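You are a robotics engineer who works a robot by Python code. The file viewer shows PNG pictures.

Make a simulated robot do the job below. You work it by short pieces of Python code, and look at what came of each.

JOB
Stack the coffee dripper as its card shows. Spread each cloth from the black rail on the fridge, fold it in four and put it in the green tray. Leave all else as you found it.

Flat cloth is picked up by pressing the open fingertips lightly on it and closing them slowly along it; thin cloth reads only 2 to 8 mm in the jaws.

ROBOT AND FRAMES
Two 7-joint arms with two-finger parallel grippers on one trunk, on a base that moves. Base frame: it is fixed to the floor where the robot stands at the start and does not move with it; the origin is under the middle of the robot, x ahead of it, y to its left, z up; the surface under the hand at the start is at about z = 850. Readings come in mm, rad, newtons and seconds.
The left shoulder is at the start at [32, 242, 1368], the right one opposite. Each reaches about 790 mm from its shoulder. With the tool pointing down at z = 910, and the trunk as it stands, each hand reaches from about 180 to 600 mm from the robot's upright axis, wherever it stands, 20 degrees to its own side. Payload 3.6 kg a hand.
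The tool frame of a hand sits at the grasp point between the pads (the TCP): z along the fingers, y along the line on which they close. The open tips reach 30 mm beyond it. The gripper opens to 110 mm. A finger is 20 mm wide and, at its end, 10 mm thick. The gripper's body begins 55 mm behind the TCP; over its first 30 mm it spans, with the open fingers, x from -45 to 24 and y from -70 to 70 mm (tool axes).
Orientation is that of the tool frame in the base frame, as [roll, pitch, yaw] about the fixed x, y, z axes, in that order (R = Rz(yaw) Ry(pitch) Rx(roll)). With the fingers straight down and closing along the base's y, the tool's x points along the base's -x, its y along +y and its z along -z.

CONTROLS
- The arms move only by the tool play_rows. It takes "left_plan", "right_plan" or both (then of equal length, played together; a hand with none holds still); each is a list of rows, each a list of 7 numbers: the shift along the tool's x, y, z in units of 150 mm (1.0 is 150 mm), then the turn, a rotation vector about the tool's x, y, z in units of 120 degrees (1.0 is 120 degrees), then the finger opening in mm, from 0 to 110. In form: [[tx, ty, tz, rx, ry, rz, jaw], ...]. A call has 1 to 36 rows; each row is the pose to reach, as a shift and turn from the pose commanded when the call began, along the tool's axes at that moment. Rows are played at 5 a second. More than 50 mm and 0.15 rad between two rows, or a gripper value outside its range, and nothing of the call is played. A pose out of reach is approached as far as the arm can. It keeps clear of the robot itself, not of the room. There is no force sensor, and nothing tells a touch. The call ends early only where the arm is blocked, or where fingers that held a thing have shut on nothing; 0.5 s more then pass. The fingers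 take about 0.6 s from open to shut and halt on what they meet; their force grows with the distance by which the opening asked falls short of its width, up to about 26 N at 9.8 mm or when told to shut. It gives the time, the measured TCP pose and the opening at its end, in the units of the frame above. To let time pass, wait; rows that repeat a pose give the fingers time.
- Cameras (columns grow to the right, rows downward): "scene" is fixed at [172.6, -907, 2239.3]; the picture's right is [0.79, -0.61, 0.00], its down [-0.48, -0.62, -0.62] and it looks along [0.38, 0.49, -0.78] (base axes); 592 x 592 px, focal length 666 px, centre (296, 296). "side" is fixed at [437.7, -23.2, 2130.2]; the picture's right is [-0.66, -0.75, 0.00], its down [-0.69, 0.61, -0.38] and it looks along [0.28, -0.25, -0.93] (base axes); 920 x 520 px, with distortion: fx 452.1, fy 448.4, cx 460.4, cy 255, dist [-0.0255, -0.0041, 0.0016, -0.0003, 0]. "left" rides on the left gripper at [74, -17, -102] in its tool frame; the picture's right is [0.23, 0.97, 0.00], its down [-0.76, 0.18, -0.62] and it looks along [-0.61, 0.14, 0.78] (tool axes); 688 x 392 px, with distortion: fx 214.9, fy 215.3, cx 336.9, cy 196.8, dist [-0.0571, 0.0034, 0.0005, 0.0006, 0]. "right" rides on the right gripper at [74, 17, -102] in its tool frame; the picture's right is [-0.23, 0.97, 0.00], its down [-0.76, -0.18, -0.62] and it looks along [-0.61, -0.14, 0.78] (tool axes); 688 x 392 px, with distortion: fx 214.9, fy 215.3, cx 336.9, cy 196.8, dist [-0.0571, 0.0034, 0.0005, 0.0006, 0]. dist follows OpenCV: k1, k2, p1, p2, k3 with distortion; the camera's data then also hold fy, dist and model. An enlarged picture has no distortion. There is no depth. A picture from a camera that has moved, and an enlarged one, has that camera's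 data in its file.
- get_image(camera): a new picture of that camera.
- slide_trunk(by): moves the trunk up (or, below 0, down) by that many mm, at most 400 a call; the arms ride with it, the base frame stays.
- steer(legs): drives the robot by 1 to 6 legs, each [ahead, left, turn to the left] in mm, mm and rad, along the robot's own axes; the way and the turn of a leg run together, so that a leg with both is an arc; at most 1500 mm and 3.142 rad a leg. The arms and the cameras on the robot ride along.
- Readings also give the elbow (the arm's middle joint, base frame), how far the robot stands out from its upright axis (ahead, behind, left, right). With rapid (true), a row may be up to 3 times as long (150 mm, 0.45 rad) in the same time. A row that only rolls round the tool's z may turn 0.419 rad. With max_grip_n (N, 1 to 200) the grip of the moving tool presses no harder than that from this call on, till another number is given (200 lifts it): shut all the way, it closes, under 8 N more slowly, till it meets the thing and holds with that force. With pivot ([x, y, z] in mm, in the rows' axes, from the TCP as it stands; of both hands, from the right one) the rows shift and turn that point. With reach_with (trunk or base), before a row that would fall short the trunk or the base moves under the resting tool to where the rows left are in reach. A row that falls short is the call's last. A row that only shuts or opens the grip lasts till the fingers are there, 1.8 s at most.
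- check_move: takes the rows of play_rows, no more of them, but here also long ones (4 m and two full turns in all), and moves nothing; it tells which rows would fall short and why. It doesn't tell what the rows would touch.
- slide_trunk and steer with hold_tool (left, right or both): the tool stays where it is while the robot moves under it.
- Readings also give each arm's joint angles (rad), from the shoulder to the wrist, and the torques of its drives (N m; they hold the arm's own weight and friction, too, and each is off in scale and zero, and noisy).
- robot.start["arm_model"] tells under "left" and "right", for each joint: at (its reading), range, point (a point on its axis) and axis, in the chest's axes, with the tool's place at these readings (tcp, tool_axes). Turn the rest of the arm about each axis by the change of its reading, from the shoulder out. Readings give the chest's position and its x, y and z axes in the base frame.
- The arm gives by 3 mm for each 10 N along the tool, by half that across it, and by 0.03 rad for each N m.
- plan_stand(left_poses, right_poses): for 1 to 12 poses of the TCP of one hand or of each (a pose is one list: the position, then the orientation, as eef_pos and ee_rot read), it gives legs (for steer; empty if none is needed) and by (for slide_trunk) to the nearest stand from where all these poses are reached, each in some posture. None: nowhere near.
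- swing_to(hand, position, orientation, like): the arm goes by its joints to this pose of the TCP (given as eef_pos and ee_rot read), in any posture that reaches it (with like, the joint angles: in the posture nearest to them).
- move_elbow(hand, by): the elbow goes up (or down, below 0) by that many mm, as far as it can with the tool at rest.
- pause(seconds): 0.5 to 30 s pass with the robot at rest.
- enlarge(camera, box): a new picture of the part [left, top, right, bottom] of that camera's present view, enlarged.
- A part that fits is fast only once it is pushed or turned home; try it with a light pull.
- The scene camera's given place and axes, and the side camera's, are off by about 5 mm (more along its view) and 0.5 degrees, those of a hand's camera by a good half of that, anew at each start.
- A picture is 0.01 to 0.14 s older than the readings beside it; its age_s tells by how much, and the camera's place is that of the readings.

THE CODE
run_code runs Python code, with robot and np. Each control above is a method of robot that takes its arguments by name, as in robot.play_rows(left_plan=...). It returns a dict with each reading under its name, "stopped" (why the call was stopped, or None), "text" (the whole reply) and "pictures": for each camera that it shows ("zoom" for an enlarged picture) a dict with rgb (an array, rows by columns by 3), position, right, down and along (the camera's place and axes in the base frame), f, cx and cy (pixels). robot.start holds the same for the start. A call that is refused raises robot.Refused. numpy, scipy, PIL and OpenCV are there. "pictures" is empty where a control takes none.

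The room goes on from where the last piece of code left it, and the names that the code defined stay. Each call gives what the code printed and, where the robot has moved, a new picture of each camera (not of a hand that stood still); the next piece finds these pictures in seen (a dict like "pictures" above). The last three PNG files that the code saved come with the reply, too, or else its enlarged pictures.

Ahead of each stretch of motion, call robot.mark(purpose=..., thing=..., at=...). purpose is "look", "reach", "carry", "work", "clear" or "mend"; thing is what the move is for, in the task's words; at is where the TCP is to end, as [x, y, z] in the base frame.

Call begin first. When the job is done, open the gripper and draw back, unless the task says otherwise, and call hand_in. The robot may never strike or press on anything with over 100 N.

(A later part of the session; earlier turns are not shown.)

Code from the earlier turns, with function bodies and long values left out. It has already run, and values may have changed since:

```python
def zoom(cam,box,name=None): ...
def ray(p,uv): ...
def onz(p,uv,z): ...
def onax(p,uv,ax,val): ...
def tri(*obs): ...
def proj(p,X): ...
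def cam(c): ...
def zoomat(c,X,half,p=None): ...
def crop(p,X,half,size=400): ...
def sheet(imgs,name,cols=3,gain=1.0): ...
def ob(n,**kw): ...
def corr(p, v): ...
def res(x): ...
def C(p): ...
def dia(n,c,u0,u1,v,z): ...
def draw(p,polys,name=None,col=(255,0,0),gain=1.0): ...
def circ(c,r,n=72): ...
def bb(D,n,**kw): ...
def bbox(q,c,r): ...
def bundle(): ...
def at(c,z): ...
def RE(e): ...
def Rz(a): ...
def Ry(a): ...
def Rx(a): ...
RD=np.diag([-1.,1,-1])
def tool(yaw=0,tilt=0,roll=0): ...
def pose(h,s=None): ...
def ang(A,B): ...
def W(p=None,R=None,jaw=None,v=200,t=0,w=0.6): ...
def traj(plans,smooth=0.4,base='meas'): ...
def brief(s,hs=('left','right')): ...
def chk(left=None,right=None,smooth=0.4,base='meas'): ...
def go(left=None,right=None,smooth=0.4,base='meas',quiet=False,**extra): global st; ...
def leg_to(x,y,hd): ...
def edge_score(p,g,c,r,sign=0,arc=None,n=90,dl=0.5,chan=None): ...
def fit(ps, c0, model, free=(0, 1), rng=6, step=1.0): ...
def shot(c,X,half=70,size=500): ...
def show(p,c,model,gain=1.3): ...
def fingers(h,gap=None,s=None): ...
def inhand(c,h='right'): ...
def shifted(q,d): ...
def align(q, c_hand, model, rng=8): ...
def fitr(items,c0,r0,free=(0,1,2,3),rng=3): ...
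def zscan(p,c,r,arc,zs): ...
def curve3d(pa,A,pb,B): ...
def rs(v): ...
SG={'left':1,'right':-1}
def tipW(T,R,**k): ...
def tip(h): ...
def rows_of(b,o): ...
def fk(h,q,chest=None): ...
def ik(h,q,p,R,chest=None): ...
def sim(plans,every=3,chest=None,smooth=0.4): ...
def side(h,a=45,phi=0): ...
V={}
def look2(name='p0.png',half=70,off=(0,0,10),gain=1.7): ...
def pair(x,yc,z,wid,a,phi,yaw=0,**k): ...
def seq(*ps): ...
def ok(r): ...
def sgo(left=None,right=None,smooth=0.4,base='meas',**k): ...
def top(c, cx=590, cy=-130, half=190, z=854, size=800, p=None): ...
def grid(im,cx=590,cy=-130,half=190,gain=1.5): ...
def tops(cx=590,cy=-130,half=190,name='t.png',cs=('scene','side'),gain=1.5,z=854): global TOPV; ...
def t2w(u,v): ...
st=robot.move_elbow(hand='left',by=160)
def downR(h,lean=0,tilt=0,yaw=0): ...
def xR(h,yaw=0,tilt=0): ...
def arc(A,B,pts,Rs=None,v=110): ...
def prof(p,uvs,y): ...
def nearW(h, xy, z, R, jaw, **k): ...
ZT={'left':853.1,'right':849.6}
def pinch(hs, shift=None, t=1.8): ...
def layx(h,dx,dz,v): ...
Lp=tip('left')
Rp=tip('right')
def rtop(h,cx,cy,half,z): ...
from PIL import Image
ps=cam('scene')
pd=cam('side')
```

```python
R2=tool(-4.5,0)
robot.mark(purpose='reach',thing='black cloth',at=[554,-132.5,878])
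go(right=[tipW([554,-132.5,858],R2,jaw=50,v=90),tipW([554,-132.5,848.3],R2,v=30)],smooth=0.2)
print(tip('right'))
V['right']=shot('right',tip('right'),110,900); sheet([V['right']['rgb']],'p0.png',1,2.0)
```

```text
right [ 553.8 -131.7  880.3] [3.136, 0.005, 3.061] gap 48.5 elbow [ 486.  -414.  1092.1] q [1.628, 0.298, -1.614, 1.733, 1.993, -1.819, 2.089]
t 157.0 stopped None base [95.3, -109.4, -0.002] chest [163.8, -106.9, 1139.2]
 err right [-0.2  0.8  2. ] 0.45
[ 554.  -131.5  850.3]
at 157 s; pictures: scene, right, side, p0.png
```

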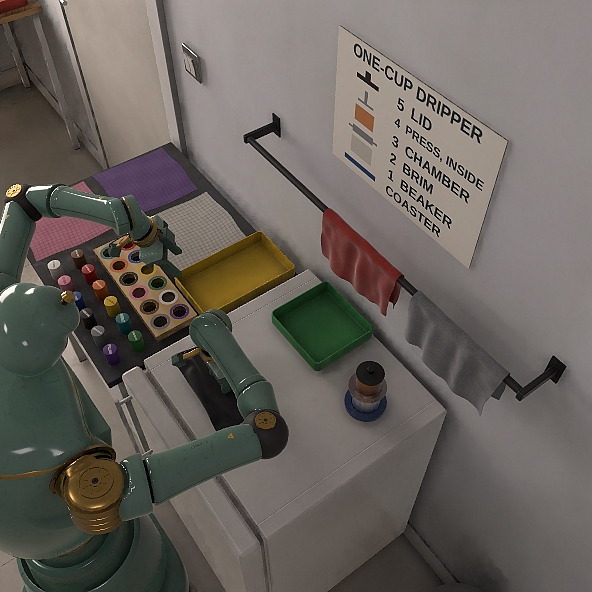

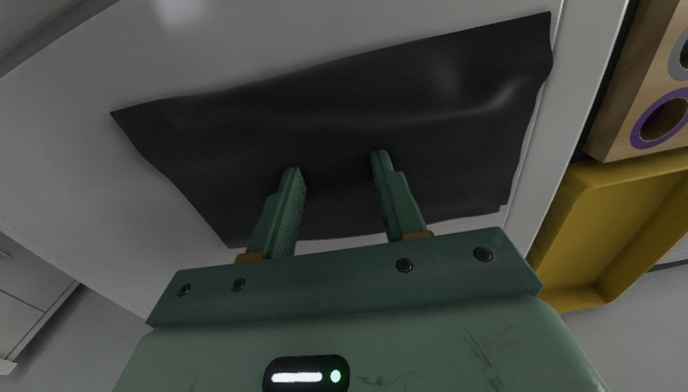

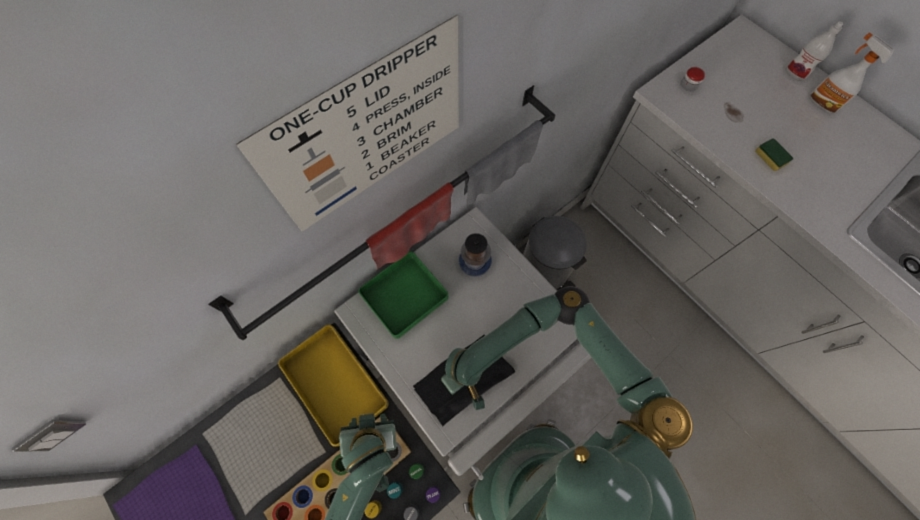

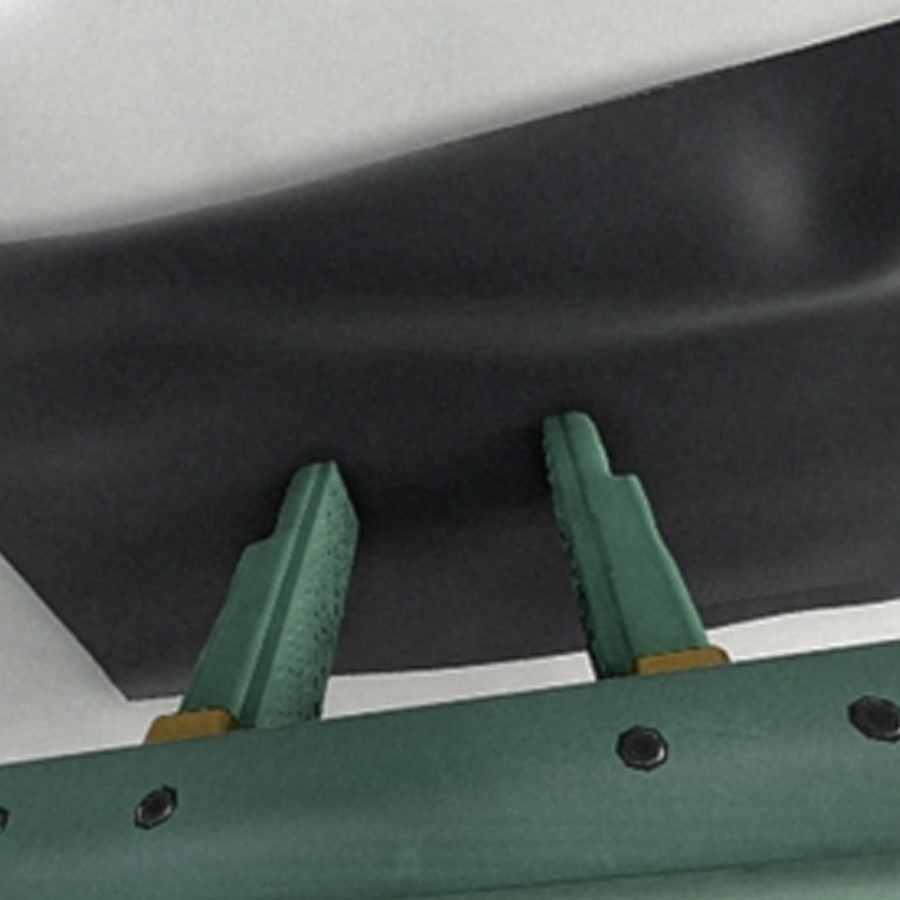

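```python
robot.mark(purpose='work',thing='black cloth',at=[556,-132.5,878])
pinch(['right'],{'right':np.array([2.5,-0.2,0])})
V['right']=shot('right',tip('right'),110,900); sheet([V['right']['rgb']],'p0.png',1,2.0)
```

```text
right [ 555.4 -131.6  880.2] [3.136, 0.005, 3.061] gap 2.2 elbow [ 486.  -413.  1091.9] q [1.628, 0.297, -1.614, 1.724, 1.993, -1.817, 2.084]
t 159.9 stopped None base [95.2, -109.4, -0.002] chest [163.7, -106.8, 1139.3]
 err right [-1.1  1.1  1.9] 0.45
at 160 s; pictures: scene, right, side, p0.png
```

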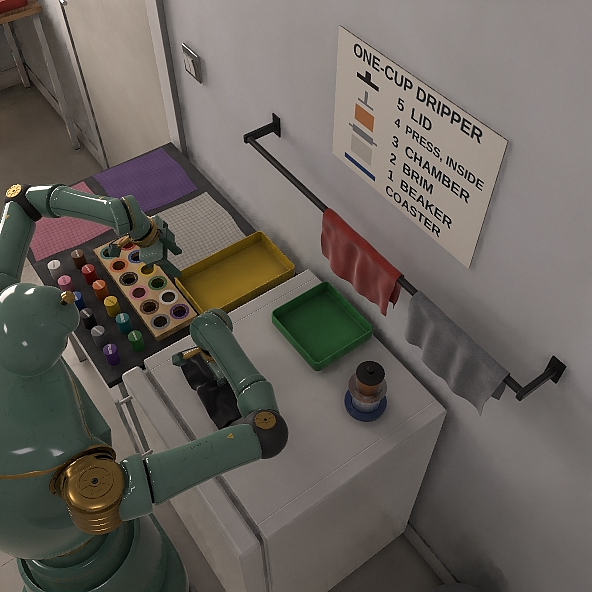

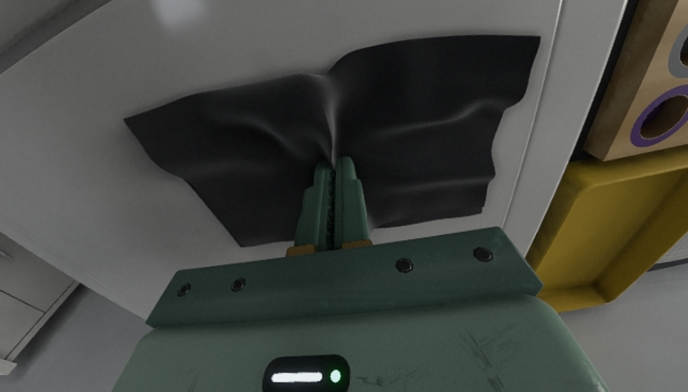

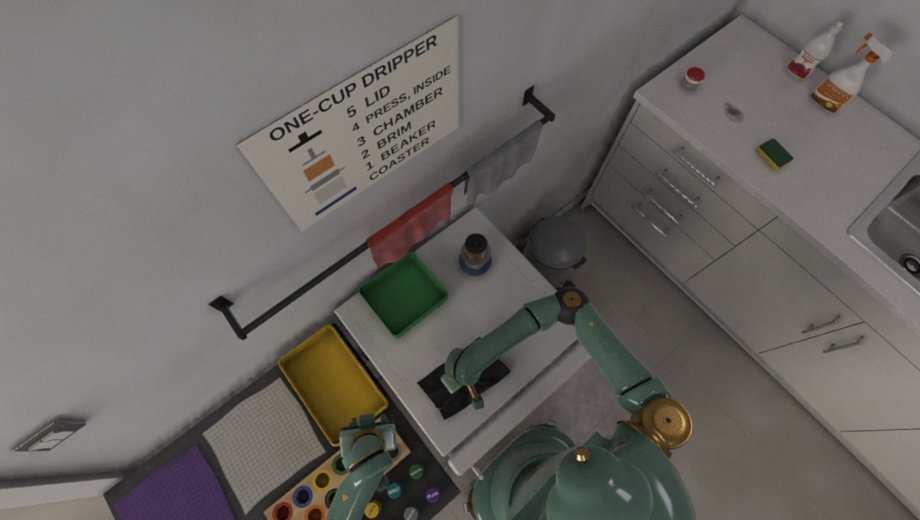

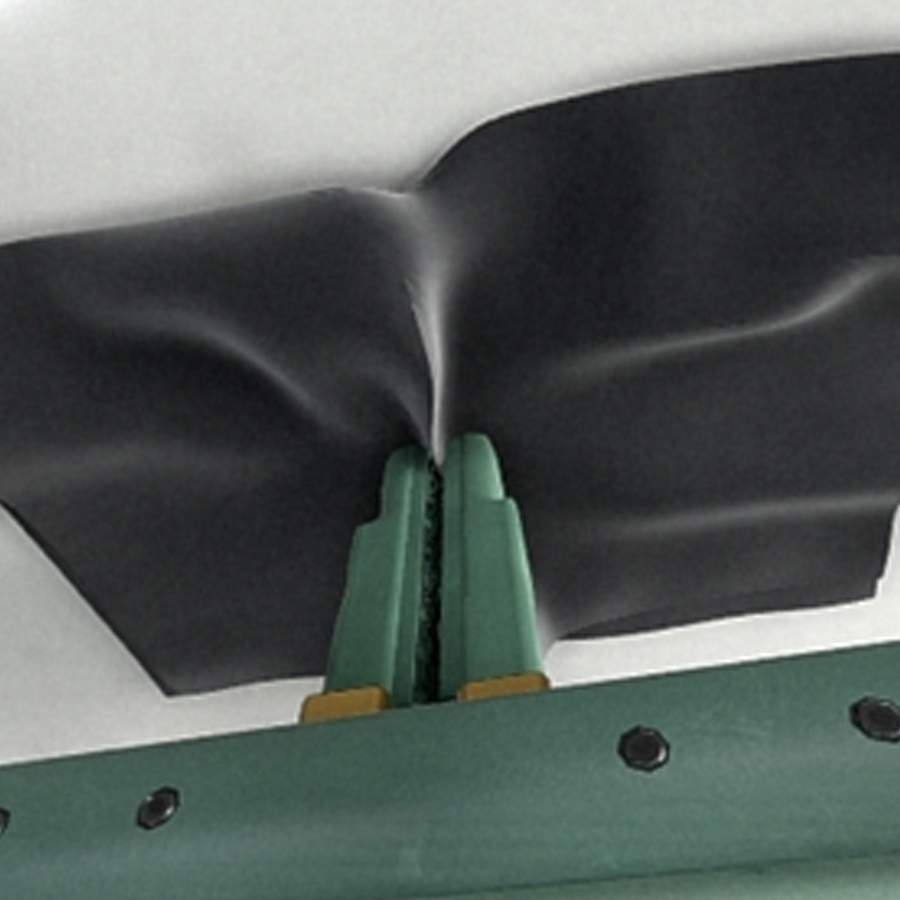

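```python
a=shot('scene',np.array([555,-130,860.]),130,700); b=shot('side',np.array([555,-130,860.]),140,700)
c=shot('right',np.array([610,-130,855.]),70,700); d=shot('left',np.array([555,-130,860.]),130,700)
sheet([a['rgb'],b['rgb'],c['rgb'],d['rgb']],'p0.png',2,2.0)
print(st['right_finger_gap'])
```

```text
2.2
at 160 s; pictures: p0.png
```

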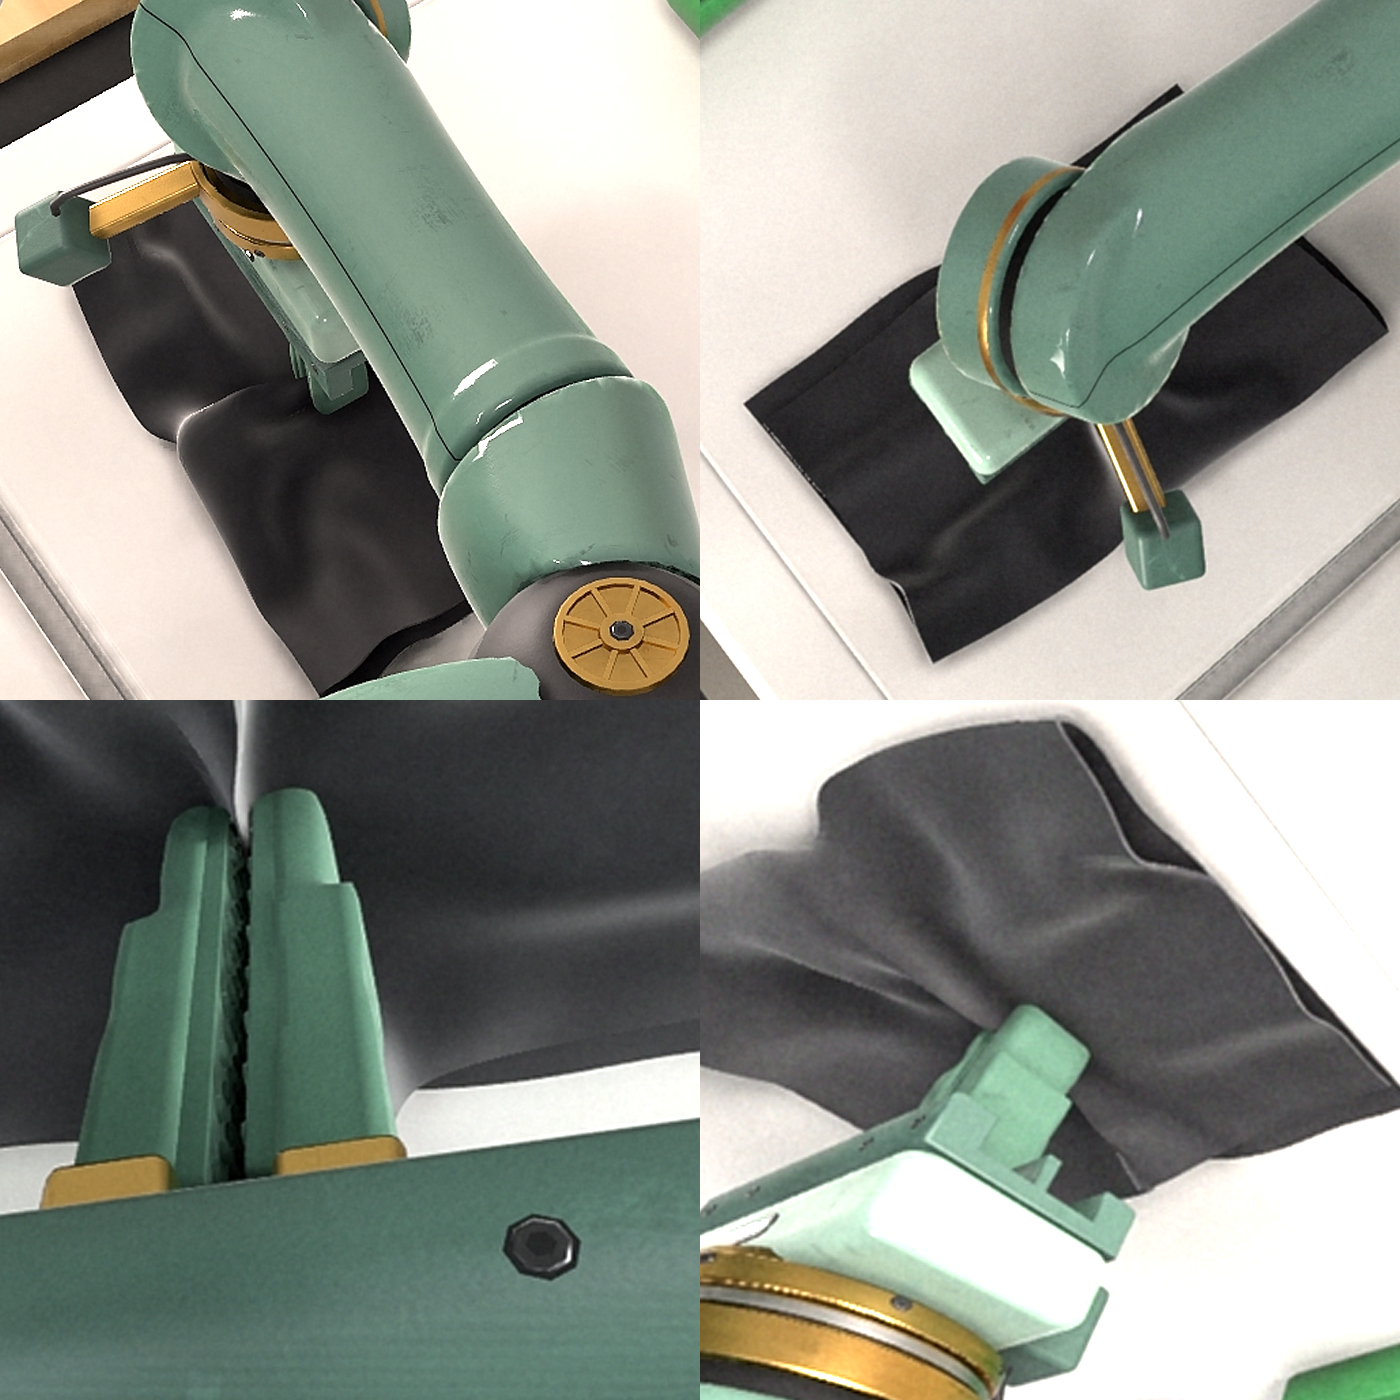

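```python
robot.mark(purpose='work',thing='black cloth',at=[556,-132,912])
go(right=[tipW([556,-132,880],R2,v=70)],smooth=0.2)
a=shot('scene',np.array([555,-130,860.]),130,700); b=shot('side',np.array([555,-130,860.]),140,700)
c=shot('right',np.array([555,-130,860.]),110,700); d=shot('left',np.array([555,-130,860.]),130,700)
sheet([a['rgb'],b['rgb'],c['rgb'],d['rgb']],'p0.png',2,2.0)
```

```text
right [ 556.7 -132.8  907.6] [-3.14, 0.0, 3.061] gap 2.2 elbow [ 488.1 -414.  1110.1] q [1.682, 0.298, -1.592, 1.733, 2.08, -1.871, 2.108]
t 161.0 stopped None base [95.2, -109.5, -0.002] chest [164.1, -106.7, 1139.5]
 err right [ 0.7 -0.8 -2.4] 0.15
at 161 s; pictures: scene, right, side, p0.png
```

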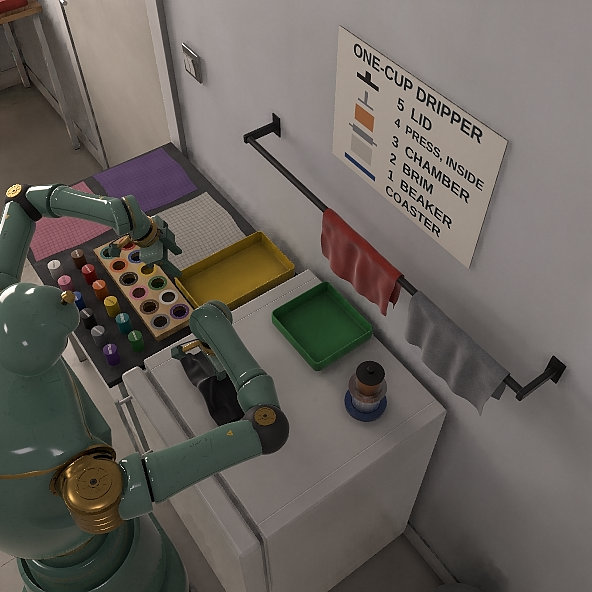

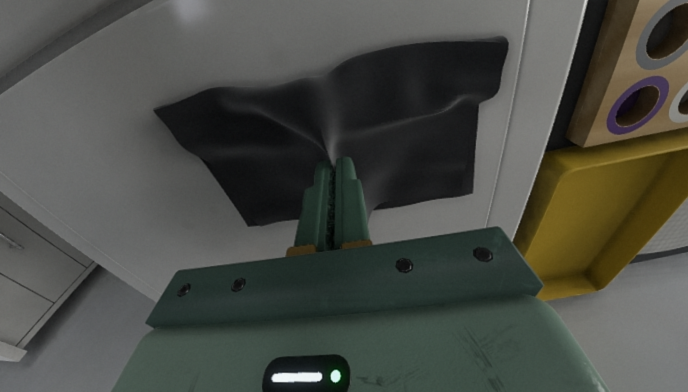

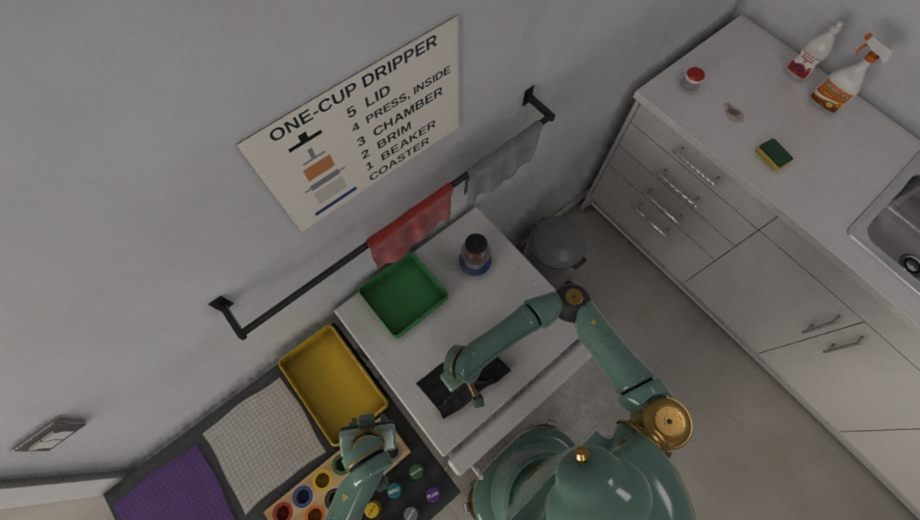

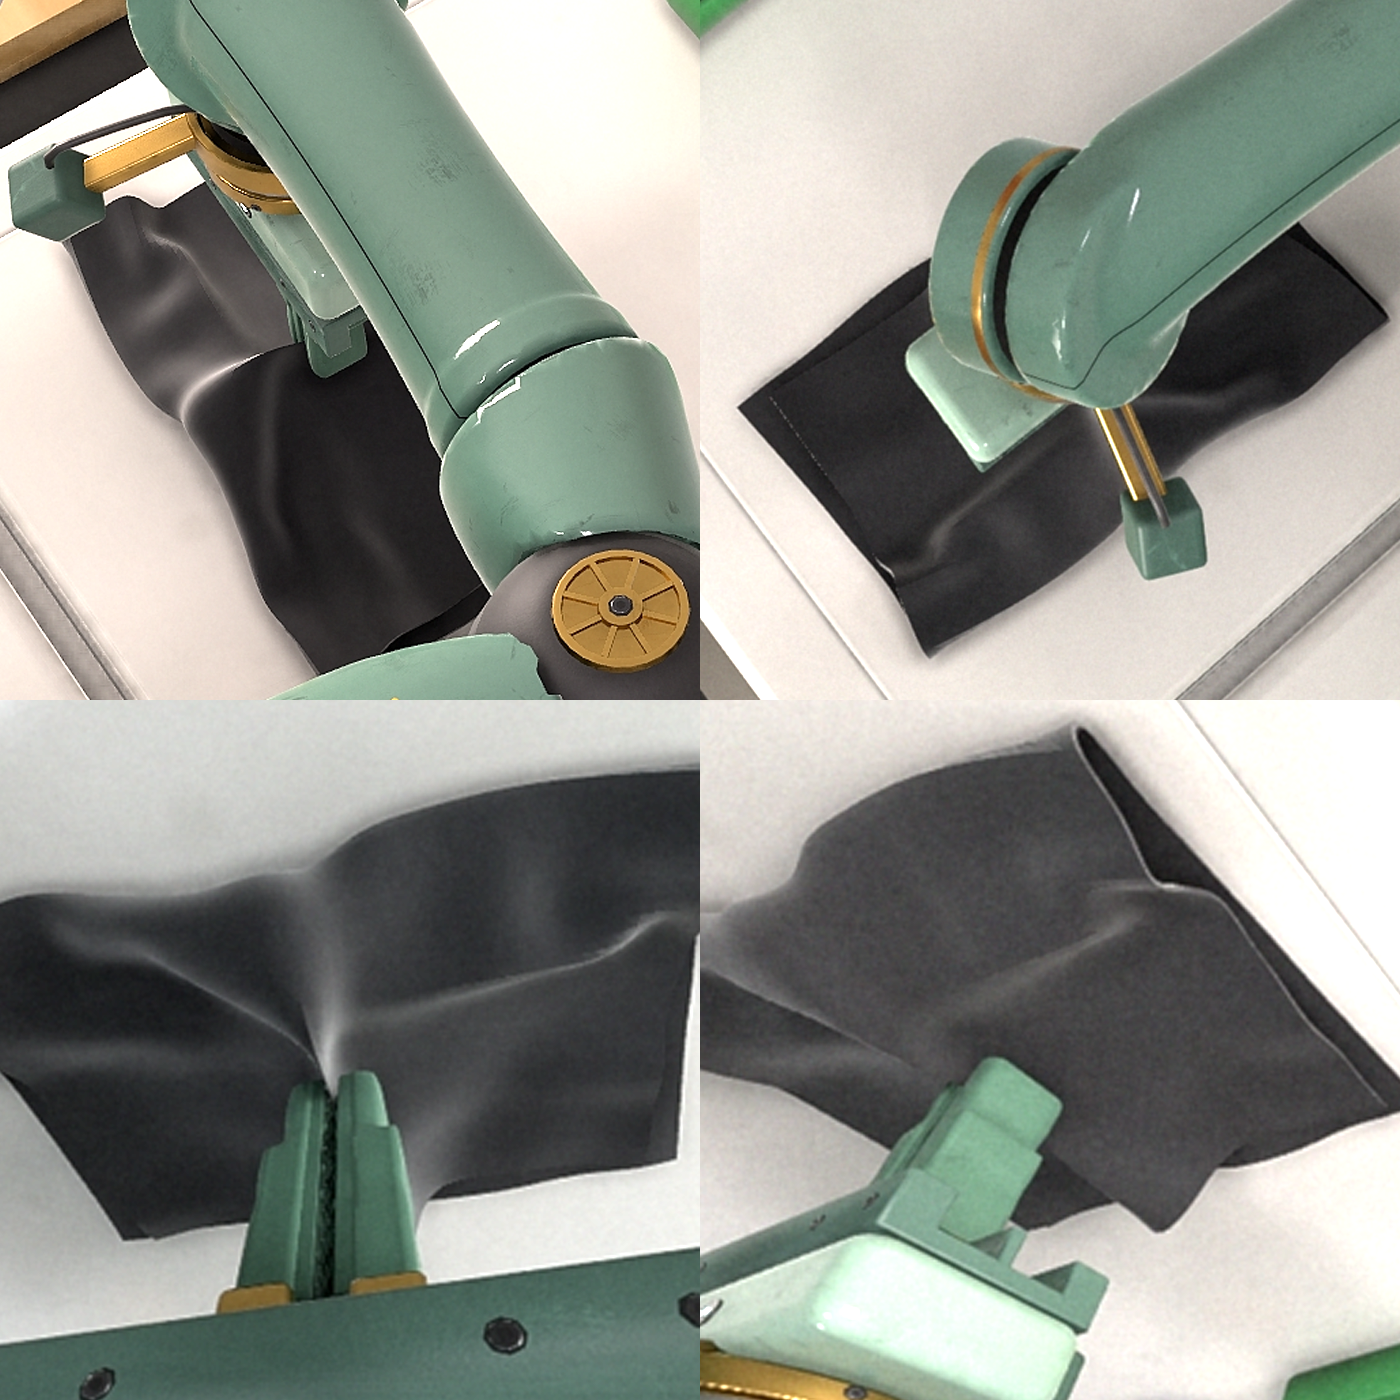

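```python
robot.mark(purpose='mend',thing='black cloth',at=[510,-128,905])
go(right=[tipW([557,-132,856],R2,v=70),tipW([557,-132,849.3],R2,v=30),tipW([559,-132,849.3],R2,jaw=52,t=1.4),tipW([559,-132,865],R2,v=70),tipW([512,-128,885],R2,jaw=76,v=120)],smooth=0.2)
a=shot('scene',np.array([555,-130,860.]),150,700); b=shot('side',np.array([555,-130,860.]),150,700)
c=rtop('right',555,-130,150,851); d=shot('left',np.array([555,-130,860.]),150,700)
sheet([a['rgb'],b['rgb'],c,d['rgb']],'p0.png',2,1.6)
```

```text
right [ 512.3 -128.6  915.1] [3.14, 0.0, 3.068] gap 76.1 elbow [ 487.9 -417.1 1118.2] q [1.714, 0.311, -1.613, 1.901, 2.094, -1.857, 2.251]
t 169.3 stopped None base [95.3, -109.4, -0.002] chest [164.3, -106.6, 1138.8]
 err right [ 0.3 -0.6  0.1] 0.3
at 169 s; pictures: scene, right, side, p0.png
```

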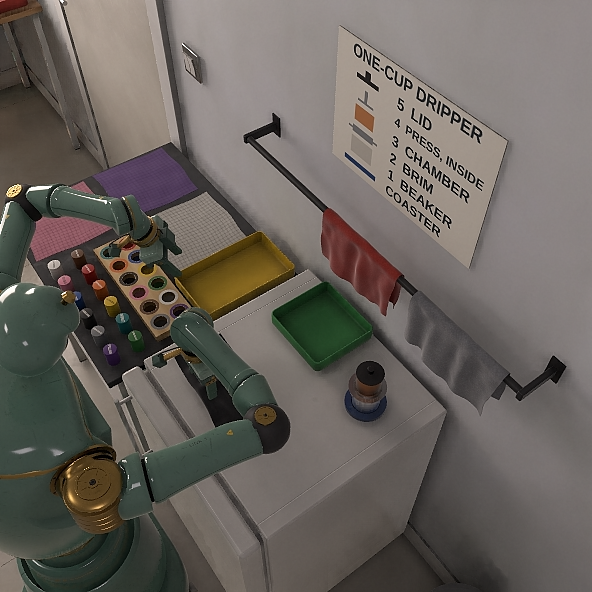

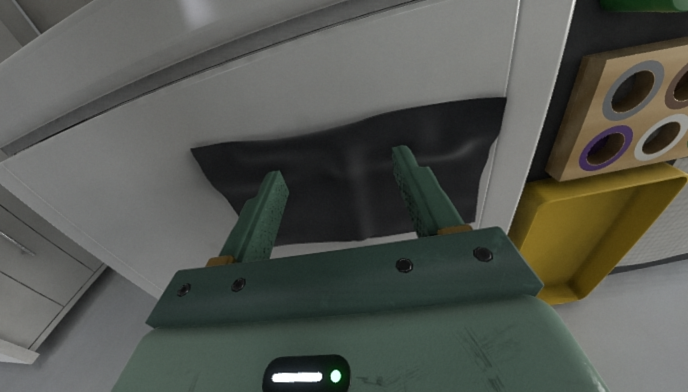

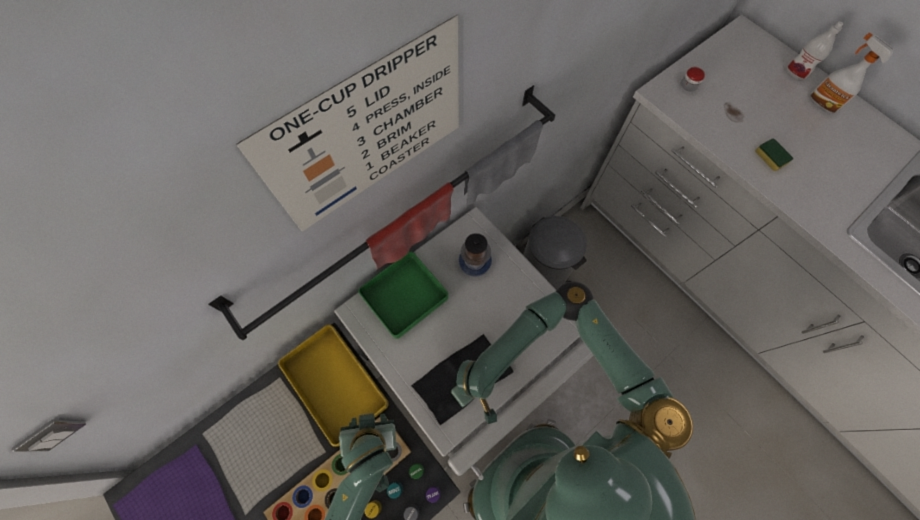

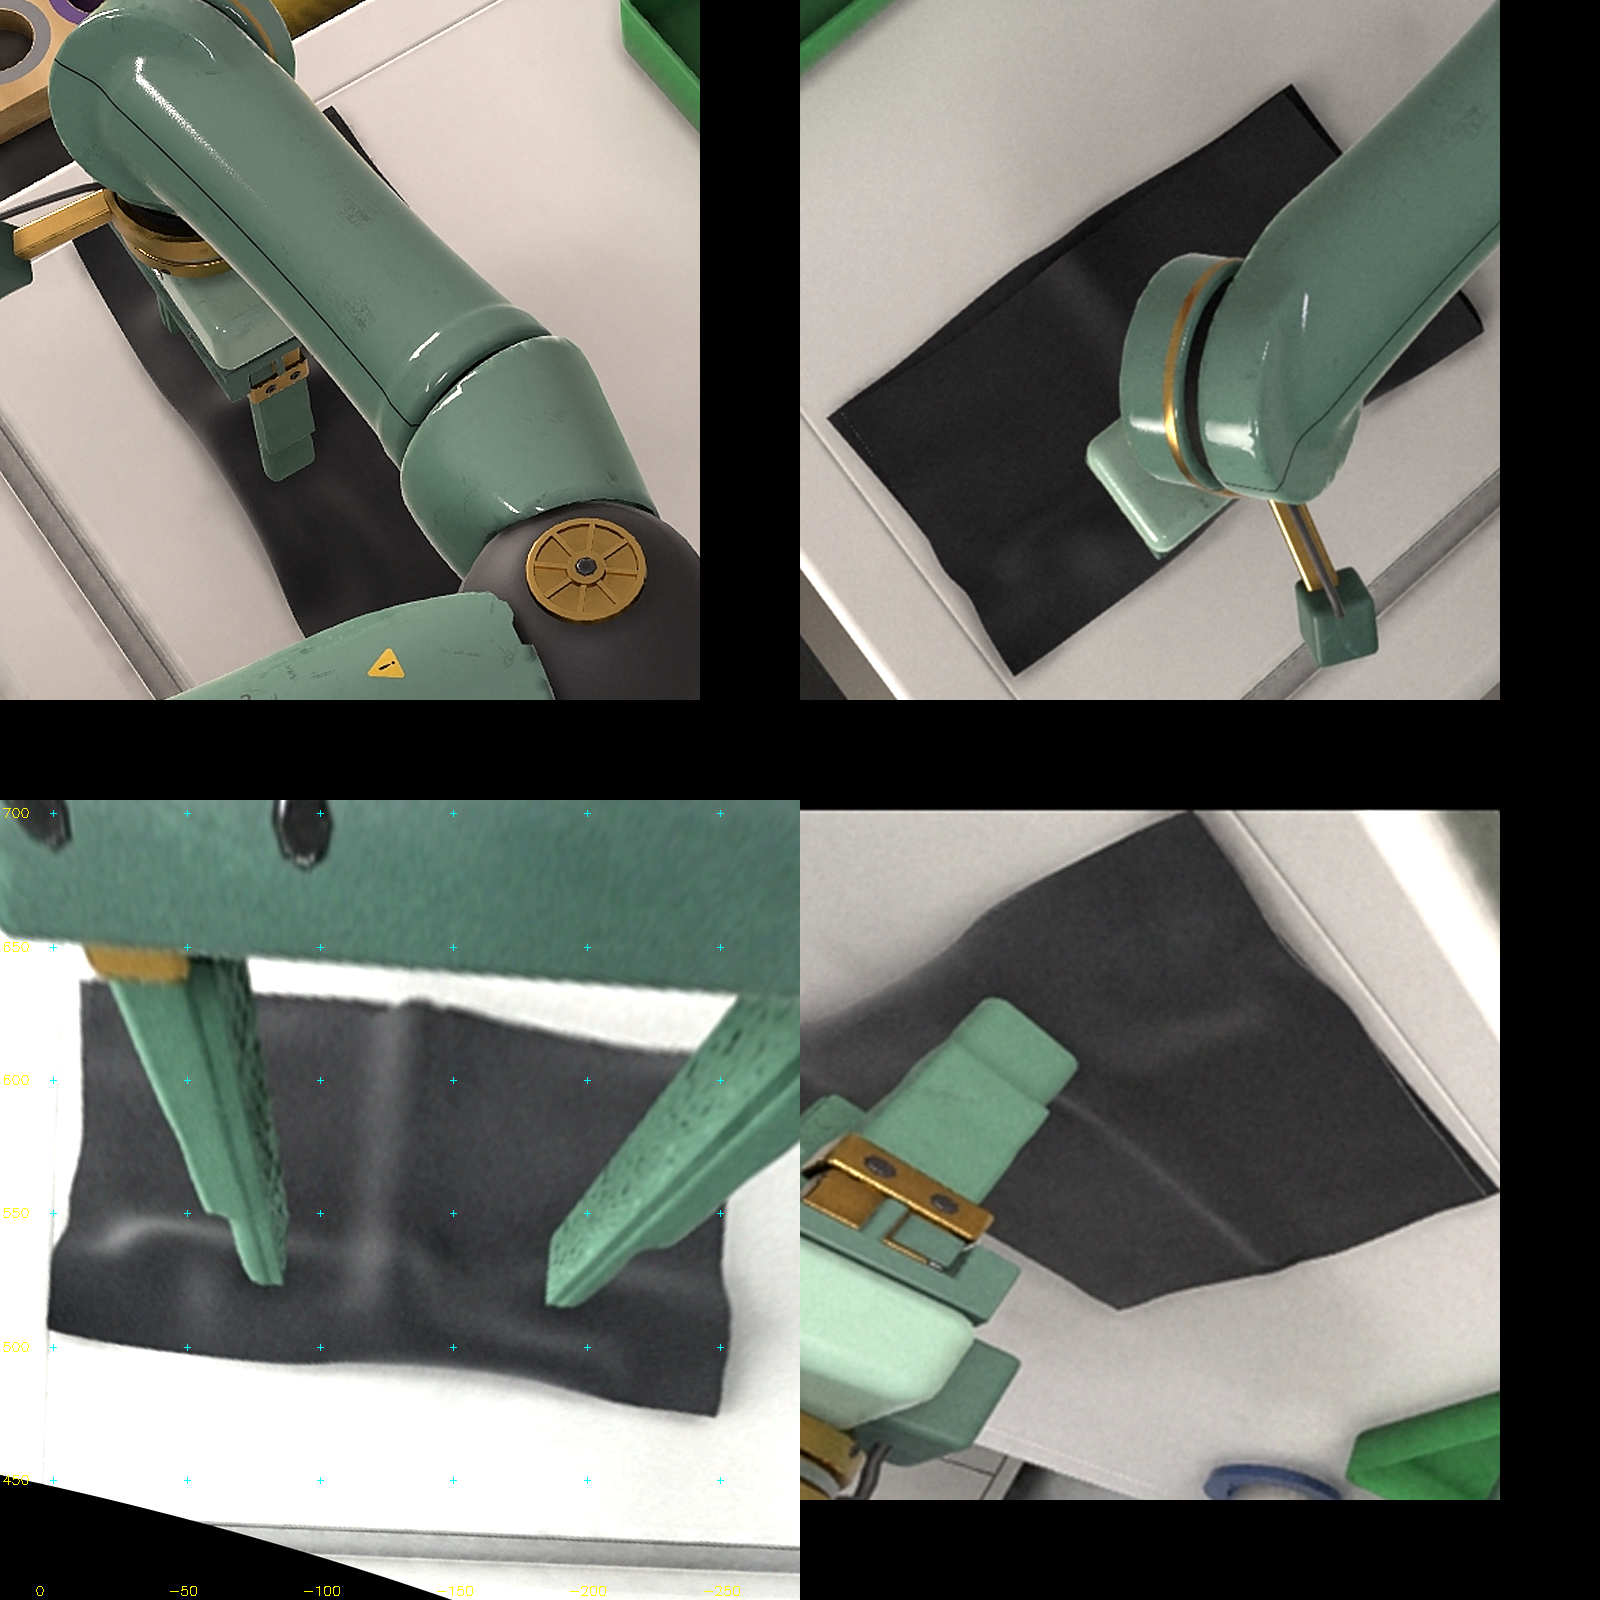

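```python
def PR(h,yaw,lean=4,tilt=0):
    # pair orientation: closing across the line between the hands, cameras outward, hands leaning apart
    return Rz(yaw)@Ry(-tilt)@Rx(-SG[h]*lean)@Rz(-SG[h]*90)@RD
YW=-94.5
RL=PR('left',YW); RR=PR('right',YW)
print(RL.round(2)); print(RR.round(2))
Lp=[tipW([640,50,1000],Rz(55)@RL,jaw=70,v=220,w=0.7),tipW([640,-50,940],Rz(12)@RL,jaw=76,v=200,w=0.7),tipW([614,-126,885],RL,v=150,w=0.7)]
Rp=[W(),W(),tipW([505,-125,880],RR)]
sim({'left':Lp,'right':Rp},every=4)
r=chk(left=Lp,right=Rp)
```

```text
[[ 1.  -0.1 -0.1]
 [-0.1 -1.   0. ]
 [-0.1 -0.  -1. ]]
[[-1.   0.1  0.1]
 [ 0.1  1.  -0. ]
 [-0.1  0.  -1. ]]
l 0 [ 599.  112. 1055.] q 1.88 0.98 -1.39 2.09 2.02 -1.81 1.04 el [ 381.  377. 1163.] wr [ 524.  134. 1229.] 
l 4 [ 612.   93. 1047.] q 1.82 0.88 -1.33 1.93 2.15 -1.86 0.48 el [ 404.  357. 1153.] wr [ 563.  127. 1228.] 
l 8 [ 626.   73. 1039.] q 1.78 0.73 -1.31 1.72 2.31 -2.03 -0.02 el [ 435.  322. 1147.] wr [ 608.  104. 1226.] 
l 12 [ 640.   51. 1029.] q 1.77 0.56 -1.31 1.52 2.44 -2.26 -0.44 el [ 464.  275. 1144.] wr [ 647.   63. 1218.] 
l 16 [642. -18. 989.] q 1.64 0.34 -1.23 1.41 2.35 -2.35 -0.85 el [ 487.  211. 1106.] wr [ 654.  -14. 1178.] 
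l 20 [ 624. -103.  932.] q 1.48 0.09 -1.18 1.31 2.14 -2.37 -1.14 el [ 488.  136. 1057.] wr [ 637. -103. 1121.] 
l 22 [ 616. -126.  915.] q 1.44 0.03 -1.17 1.27 2.07 -2.36 -1.20 el [ 484.  116. 1045.] wr [ 629. -127. 1105.] 
r 0 [ 512. -129.  915.] q 1.71 0.31 -1.61 1.90 2.09 -1.86 2.25 el [ 488. -417. 1118.] wr [ 512. -129. 1105.] 
r 4 [ 512. -129.  915.] q 1.71 0.31 -1.61 1.90 2.09 -1.86 2.25 el [ 488. -417. 1118.] wr [ 512. -129. 1105.] 
r 8 [ 512. -129.  915.] q 1.71 0.31 -1.61 1.90 2.09 -1.86 2.25 el [ 488. -417. 1118.] wr [ 512. -129. 1105.] 
r 12 [ 512. -129.  915.] q 1.71 0.31 -1.61 1.90 2.09 -1.86 2.25 el [ 488. -417. 1118.] wr [ 512. -129. 1105.] 
r 16 [ 512. -129.  915.] q 1.71 0.31 -1.61 1.90 2.09 -1.86 2.25 el [ 488. -417. 1118.] wr [ 512. -129. 1105.] 
r 20 [ 506. -126.  911.] q 1.72 0.30 -1.63 1.95 2.04 -1.85 2.31 el [ 488. -414. 1118.] wr [ 497. -126. 1101.] 
r 22 [ 503. -125.  910.] q 1.72 0.30 -1.64 1.97 2.01 -1.85 2.33 el [ 489. -413. 1118.] wr [ 490. -124. 1099.] 
23 rows: every row is in reach
at 169 s; pictures: scene, side
```

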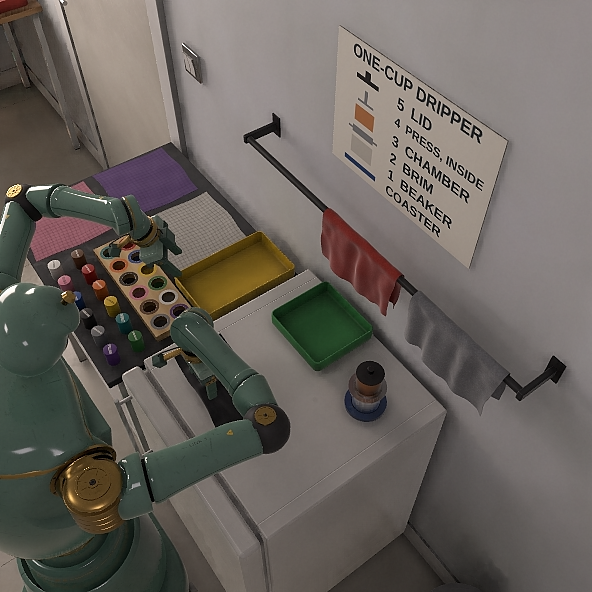

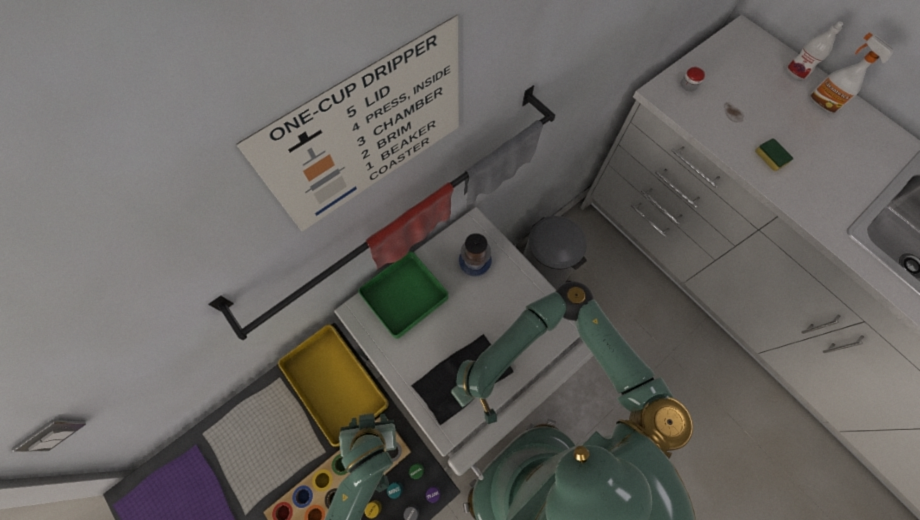

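```python
RL=PR('left',YW,5); RR=PR('right',YW,5)
Lp=[tipW([640,50,1000],Rz(55)@RL,jaw=70,v=220,w=0.7),tipW([642,-45,940],Rz(12)@RL,jaw=76,v=200,w=0.7),tipW([617,-126,882],RL,v=110,w=0.7)]
Rp=[W(),tipW([505,-125,880],RR),W()]
robot.mark(purpose='reach',thing='black cloth',at=[618,-126,912])
sgo(left=Lp,right=Rp)
a=shot('scene',np.array([555,-130,1000.]),200,800); b=shot('side',np.array([555,-130,1050.]),170,800)
sheet([a['rgb'],b['rgb'],rtop('left',570,-130,150,854),rtop('right',550,-130,150,851)],'p0.png',2,1.3)
```

```text
25 rows: every row is in reach
left [ 619.7 -126.4  912.6] [3.136, 0.089, -0.079] gap 73.9 elbow [ 481.9  111.1 1042.9] q [1.428, 0.014, -1.15, 1.234, 2.072, -2.375, -1.215]
right [ 502.3 -123.7  909.7] [-3.137, 0.084, 3.063] gap 76.1 elbow [ 488.9 -410.  1121. ] q [1.724, 0.288, -1.649, 1.97, 2.002, -1.845, 2.351]
t 174.8 stopped None base [95.2, -109.4, -0.002] chest [164.1, -106.7, 1139.3]
 err left [ 0.1 -0.2  0.7] 0.33
 err right [-0.1  1.1 -0.2] 0.32
at 175 s; pictures: scene, right, left, side, p0.png
```

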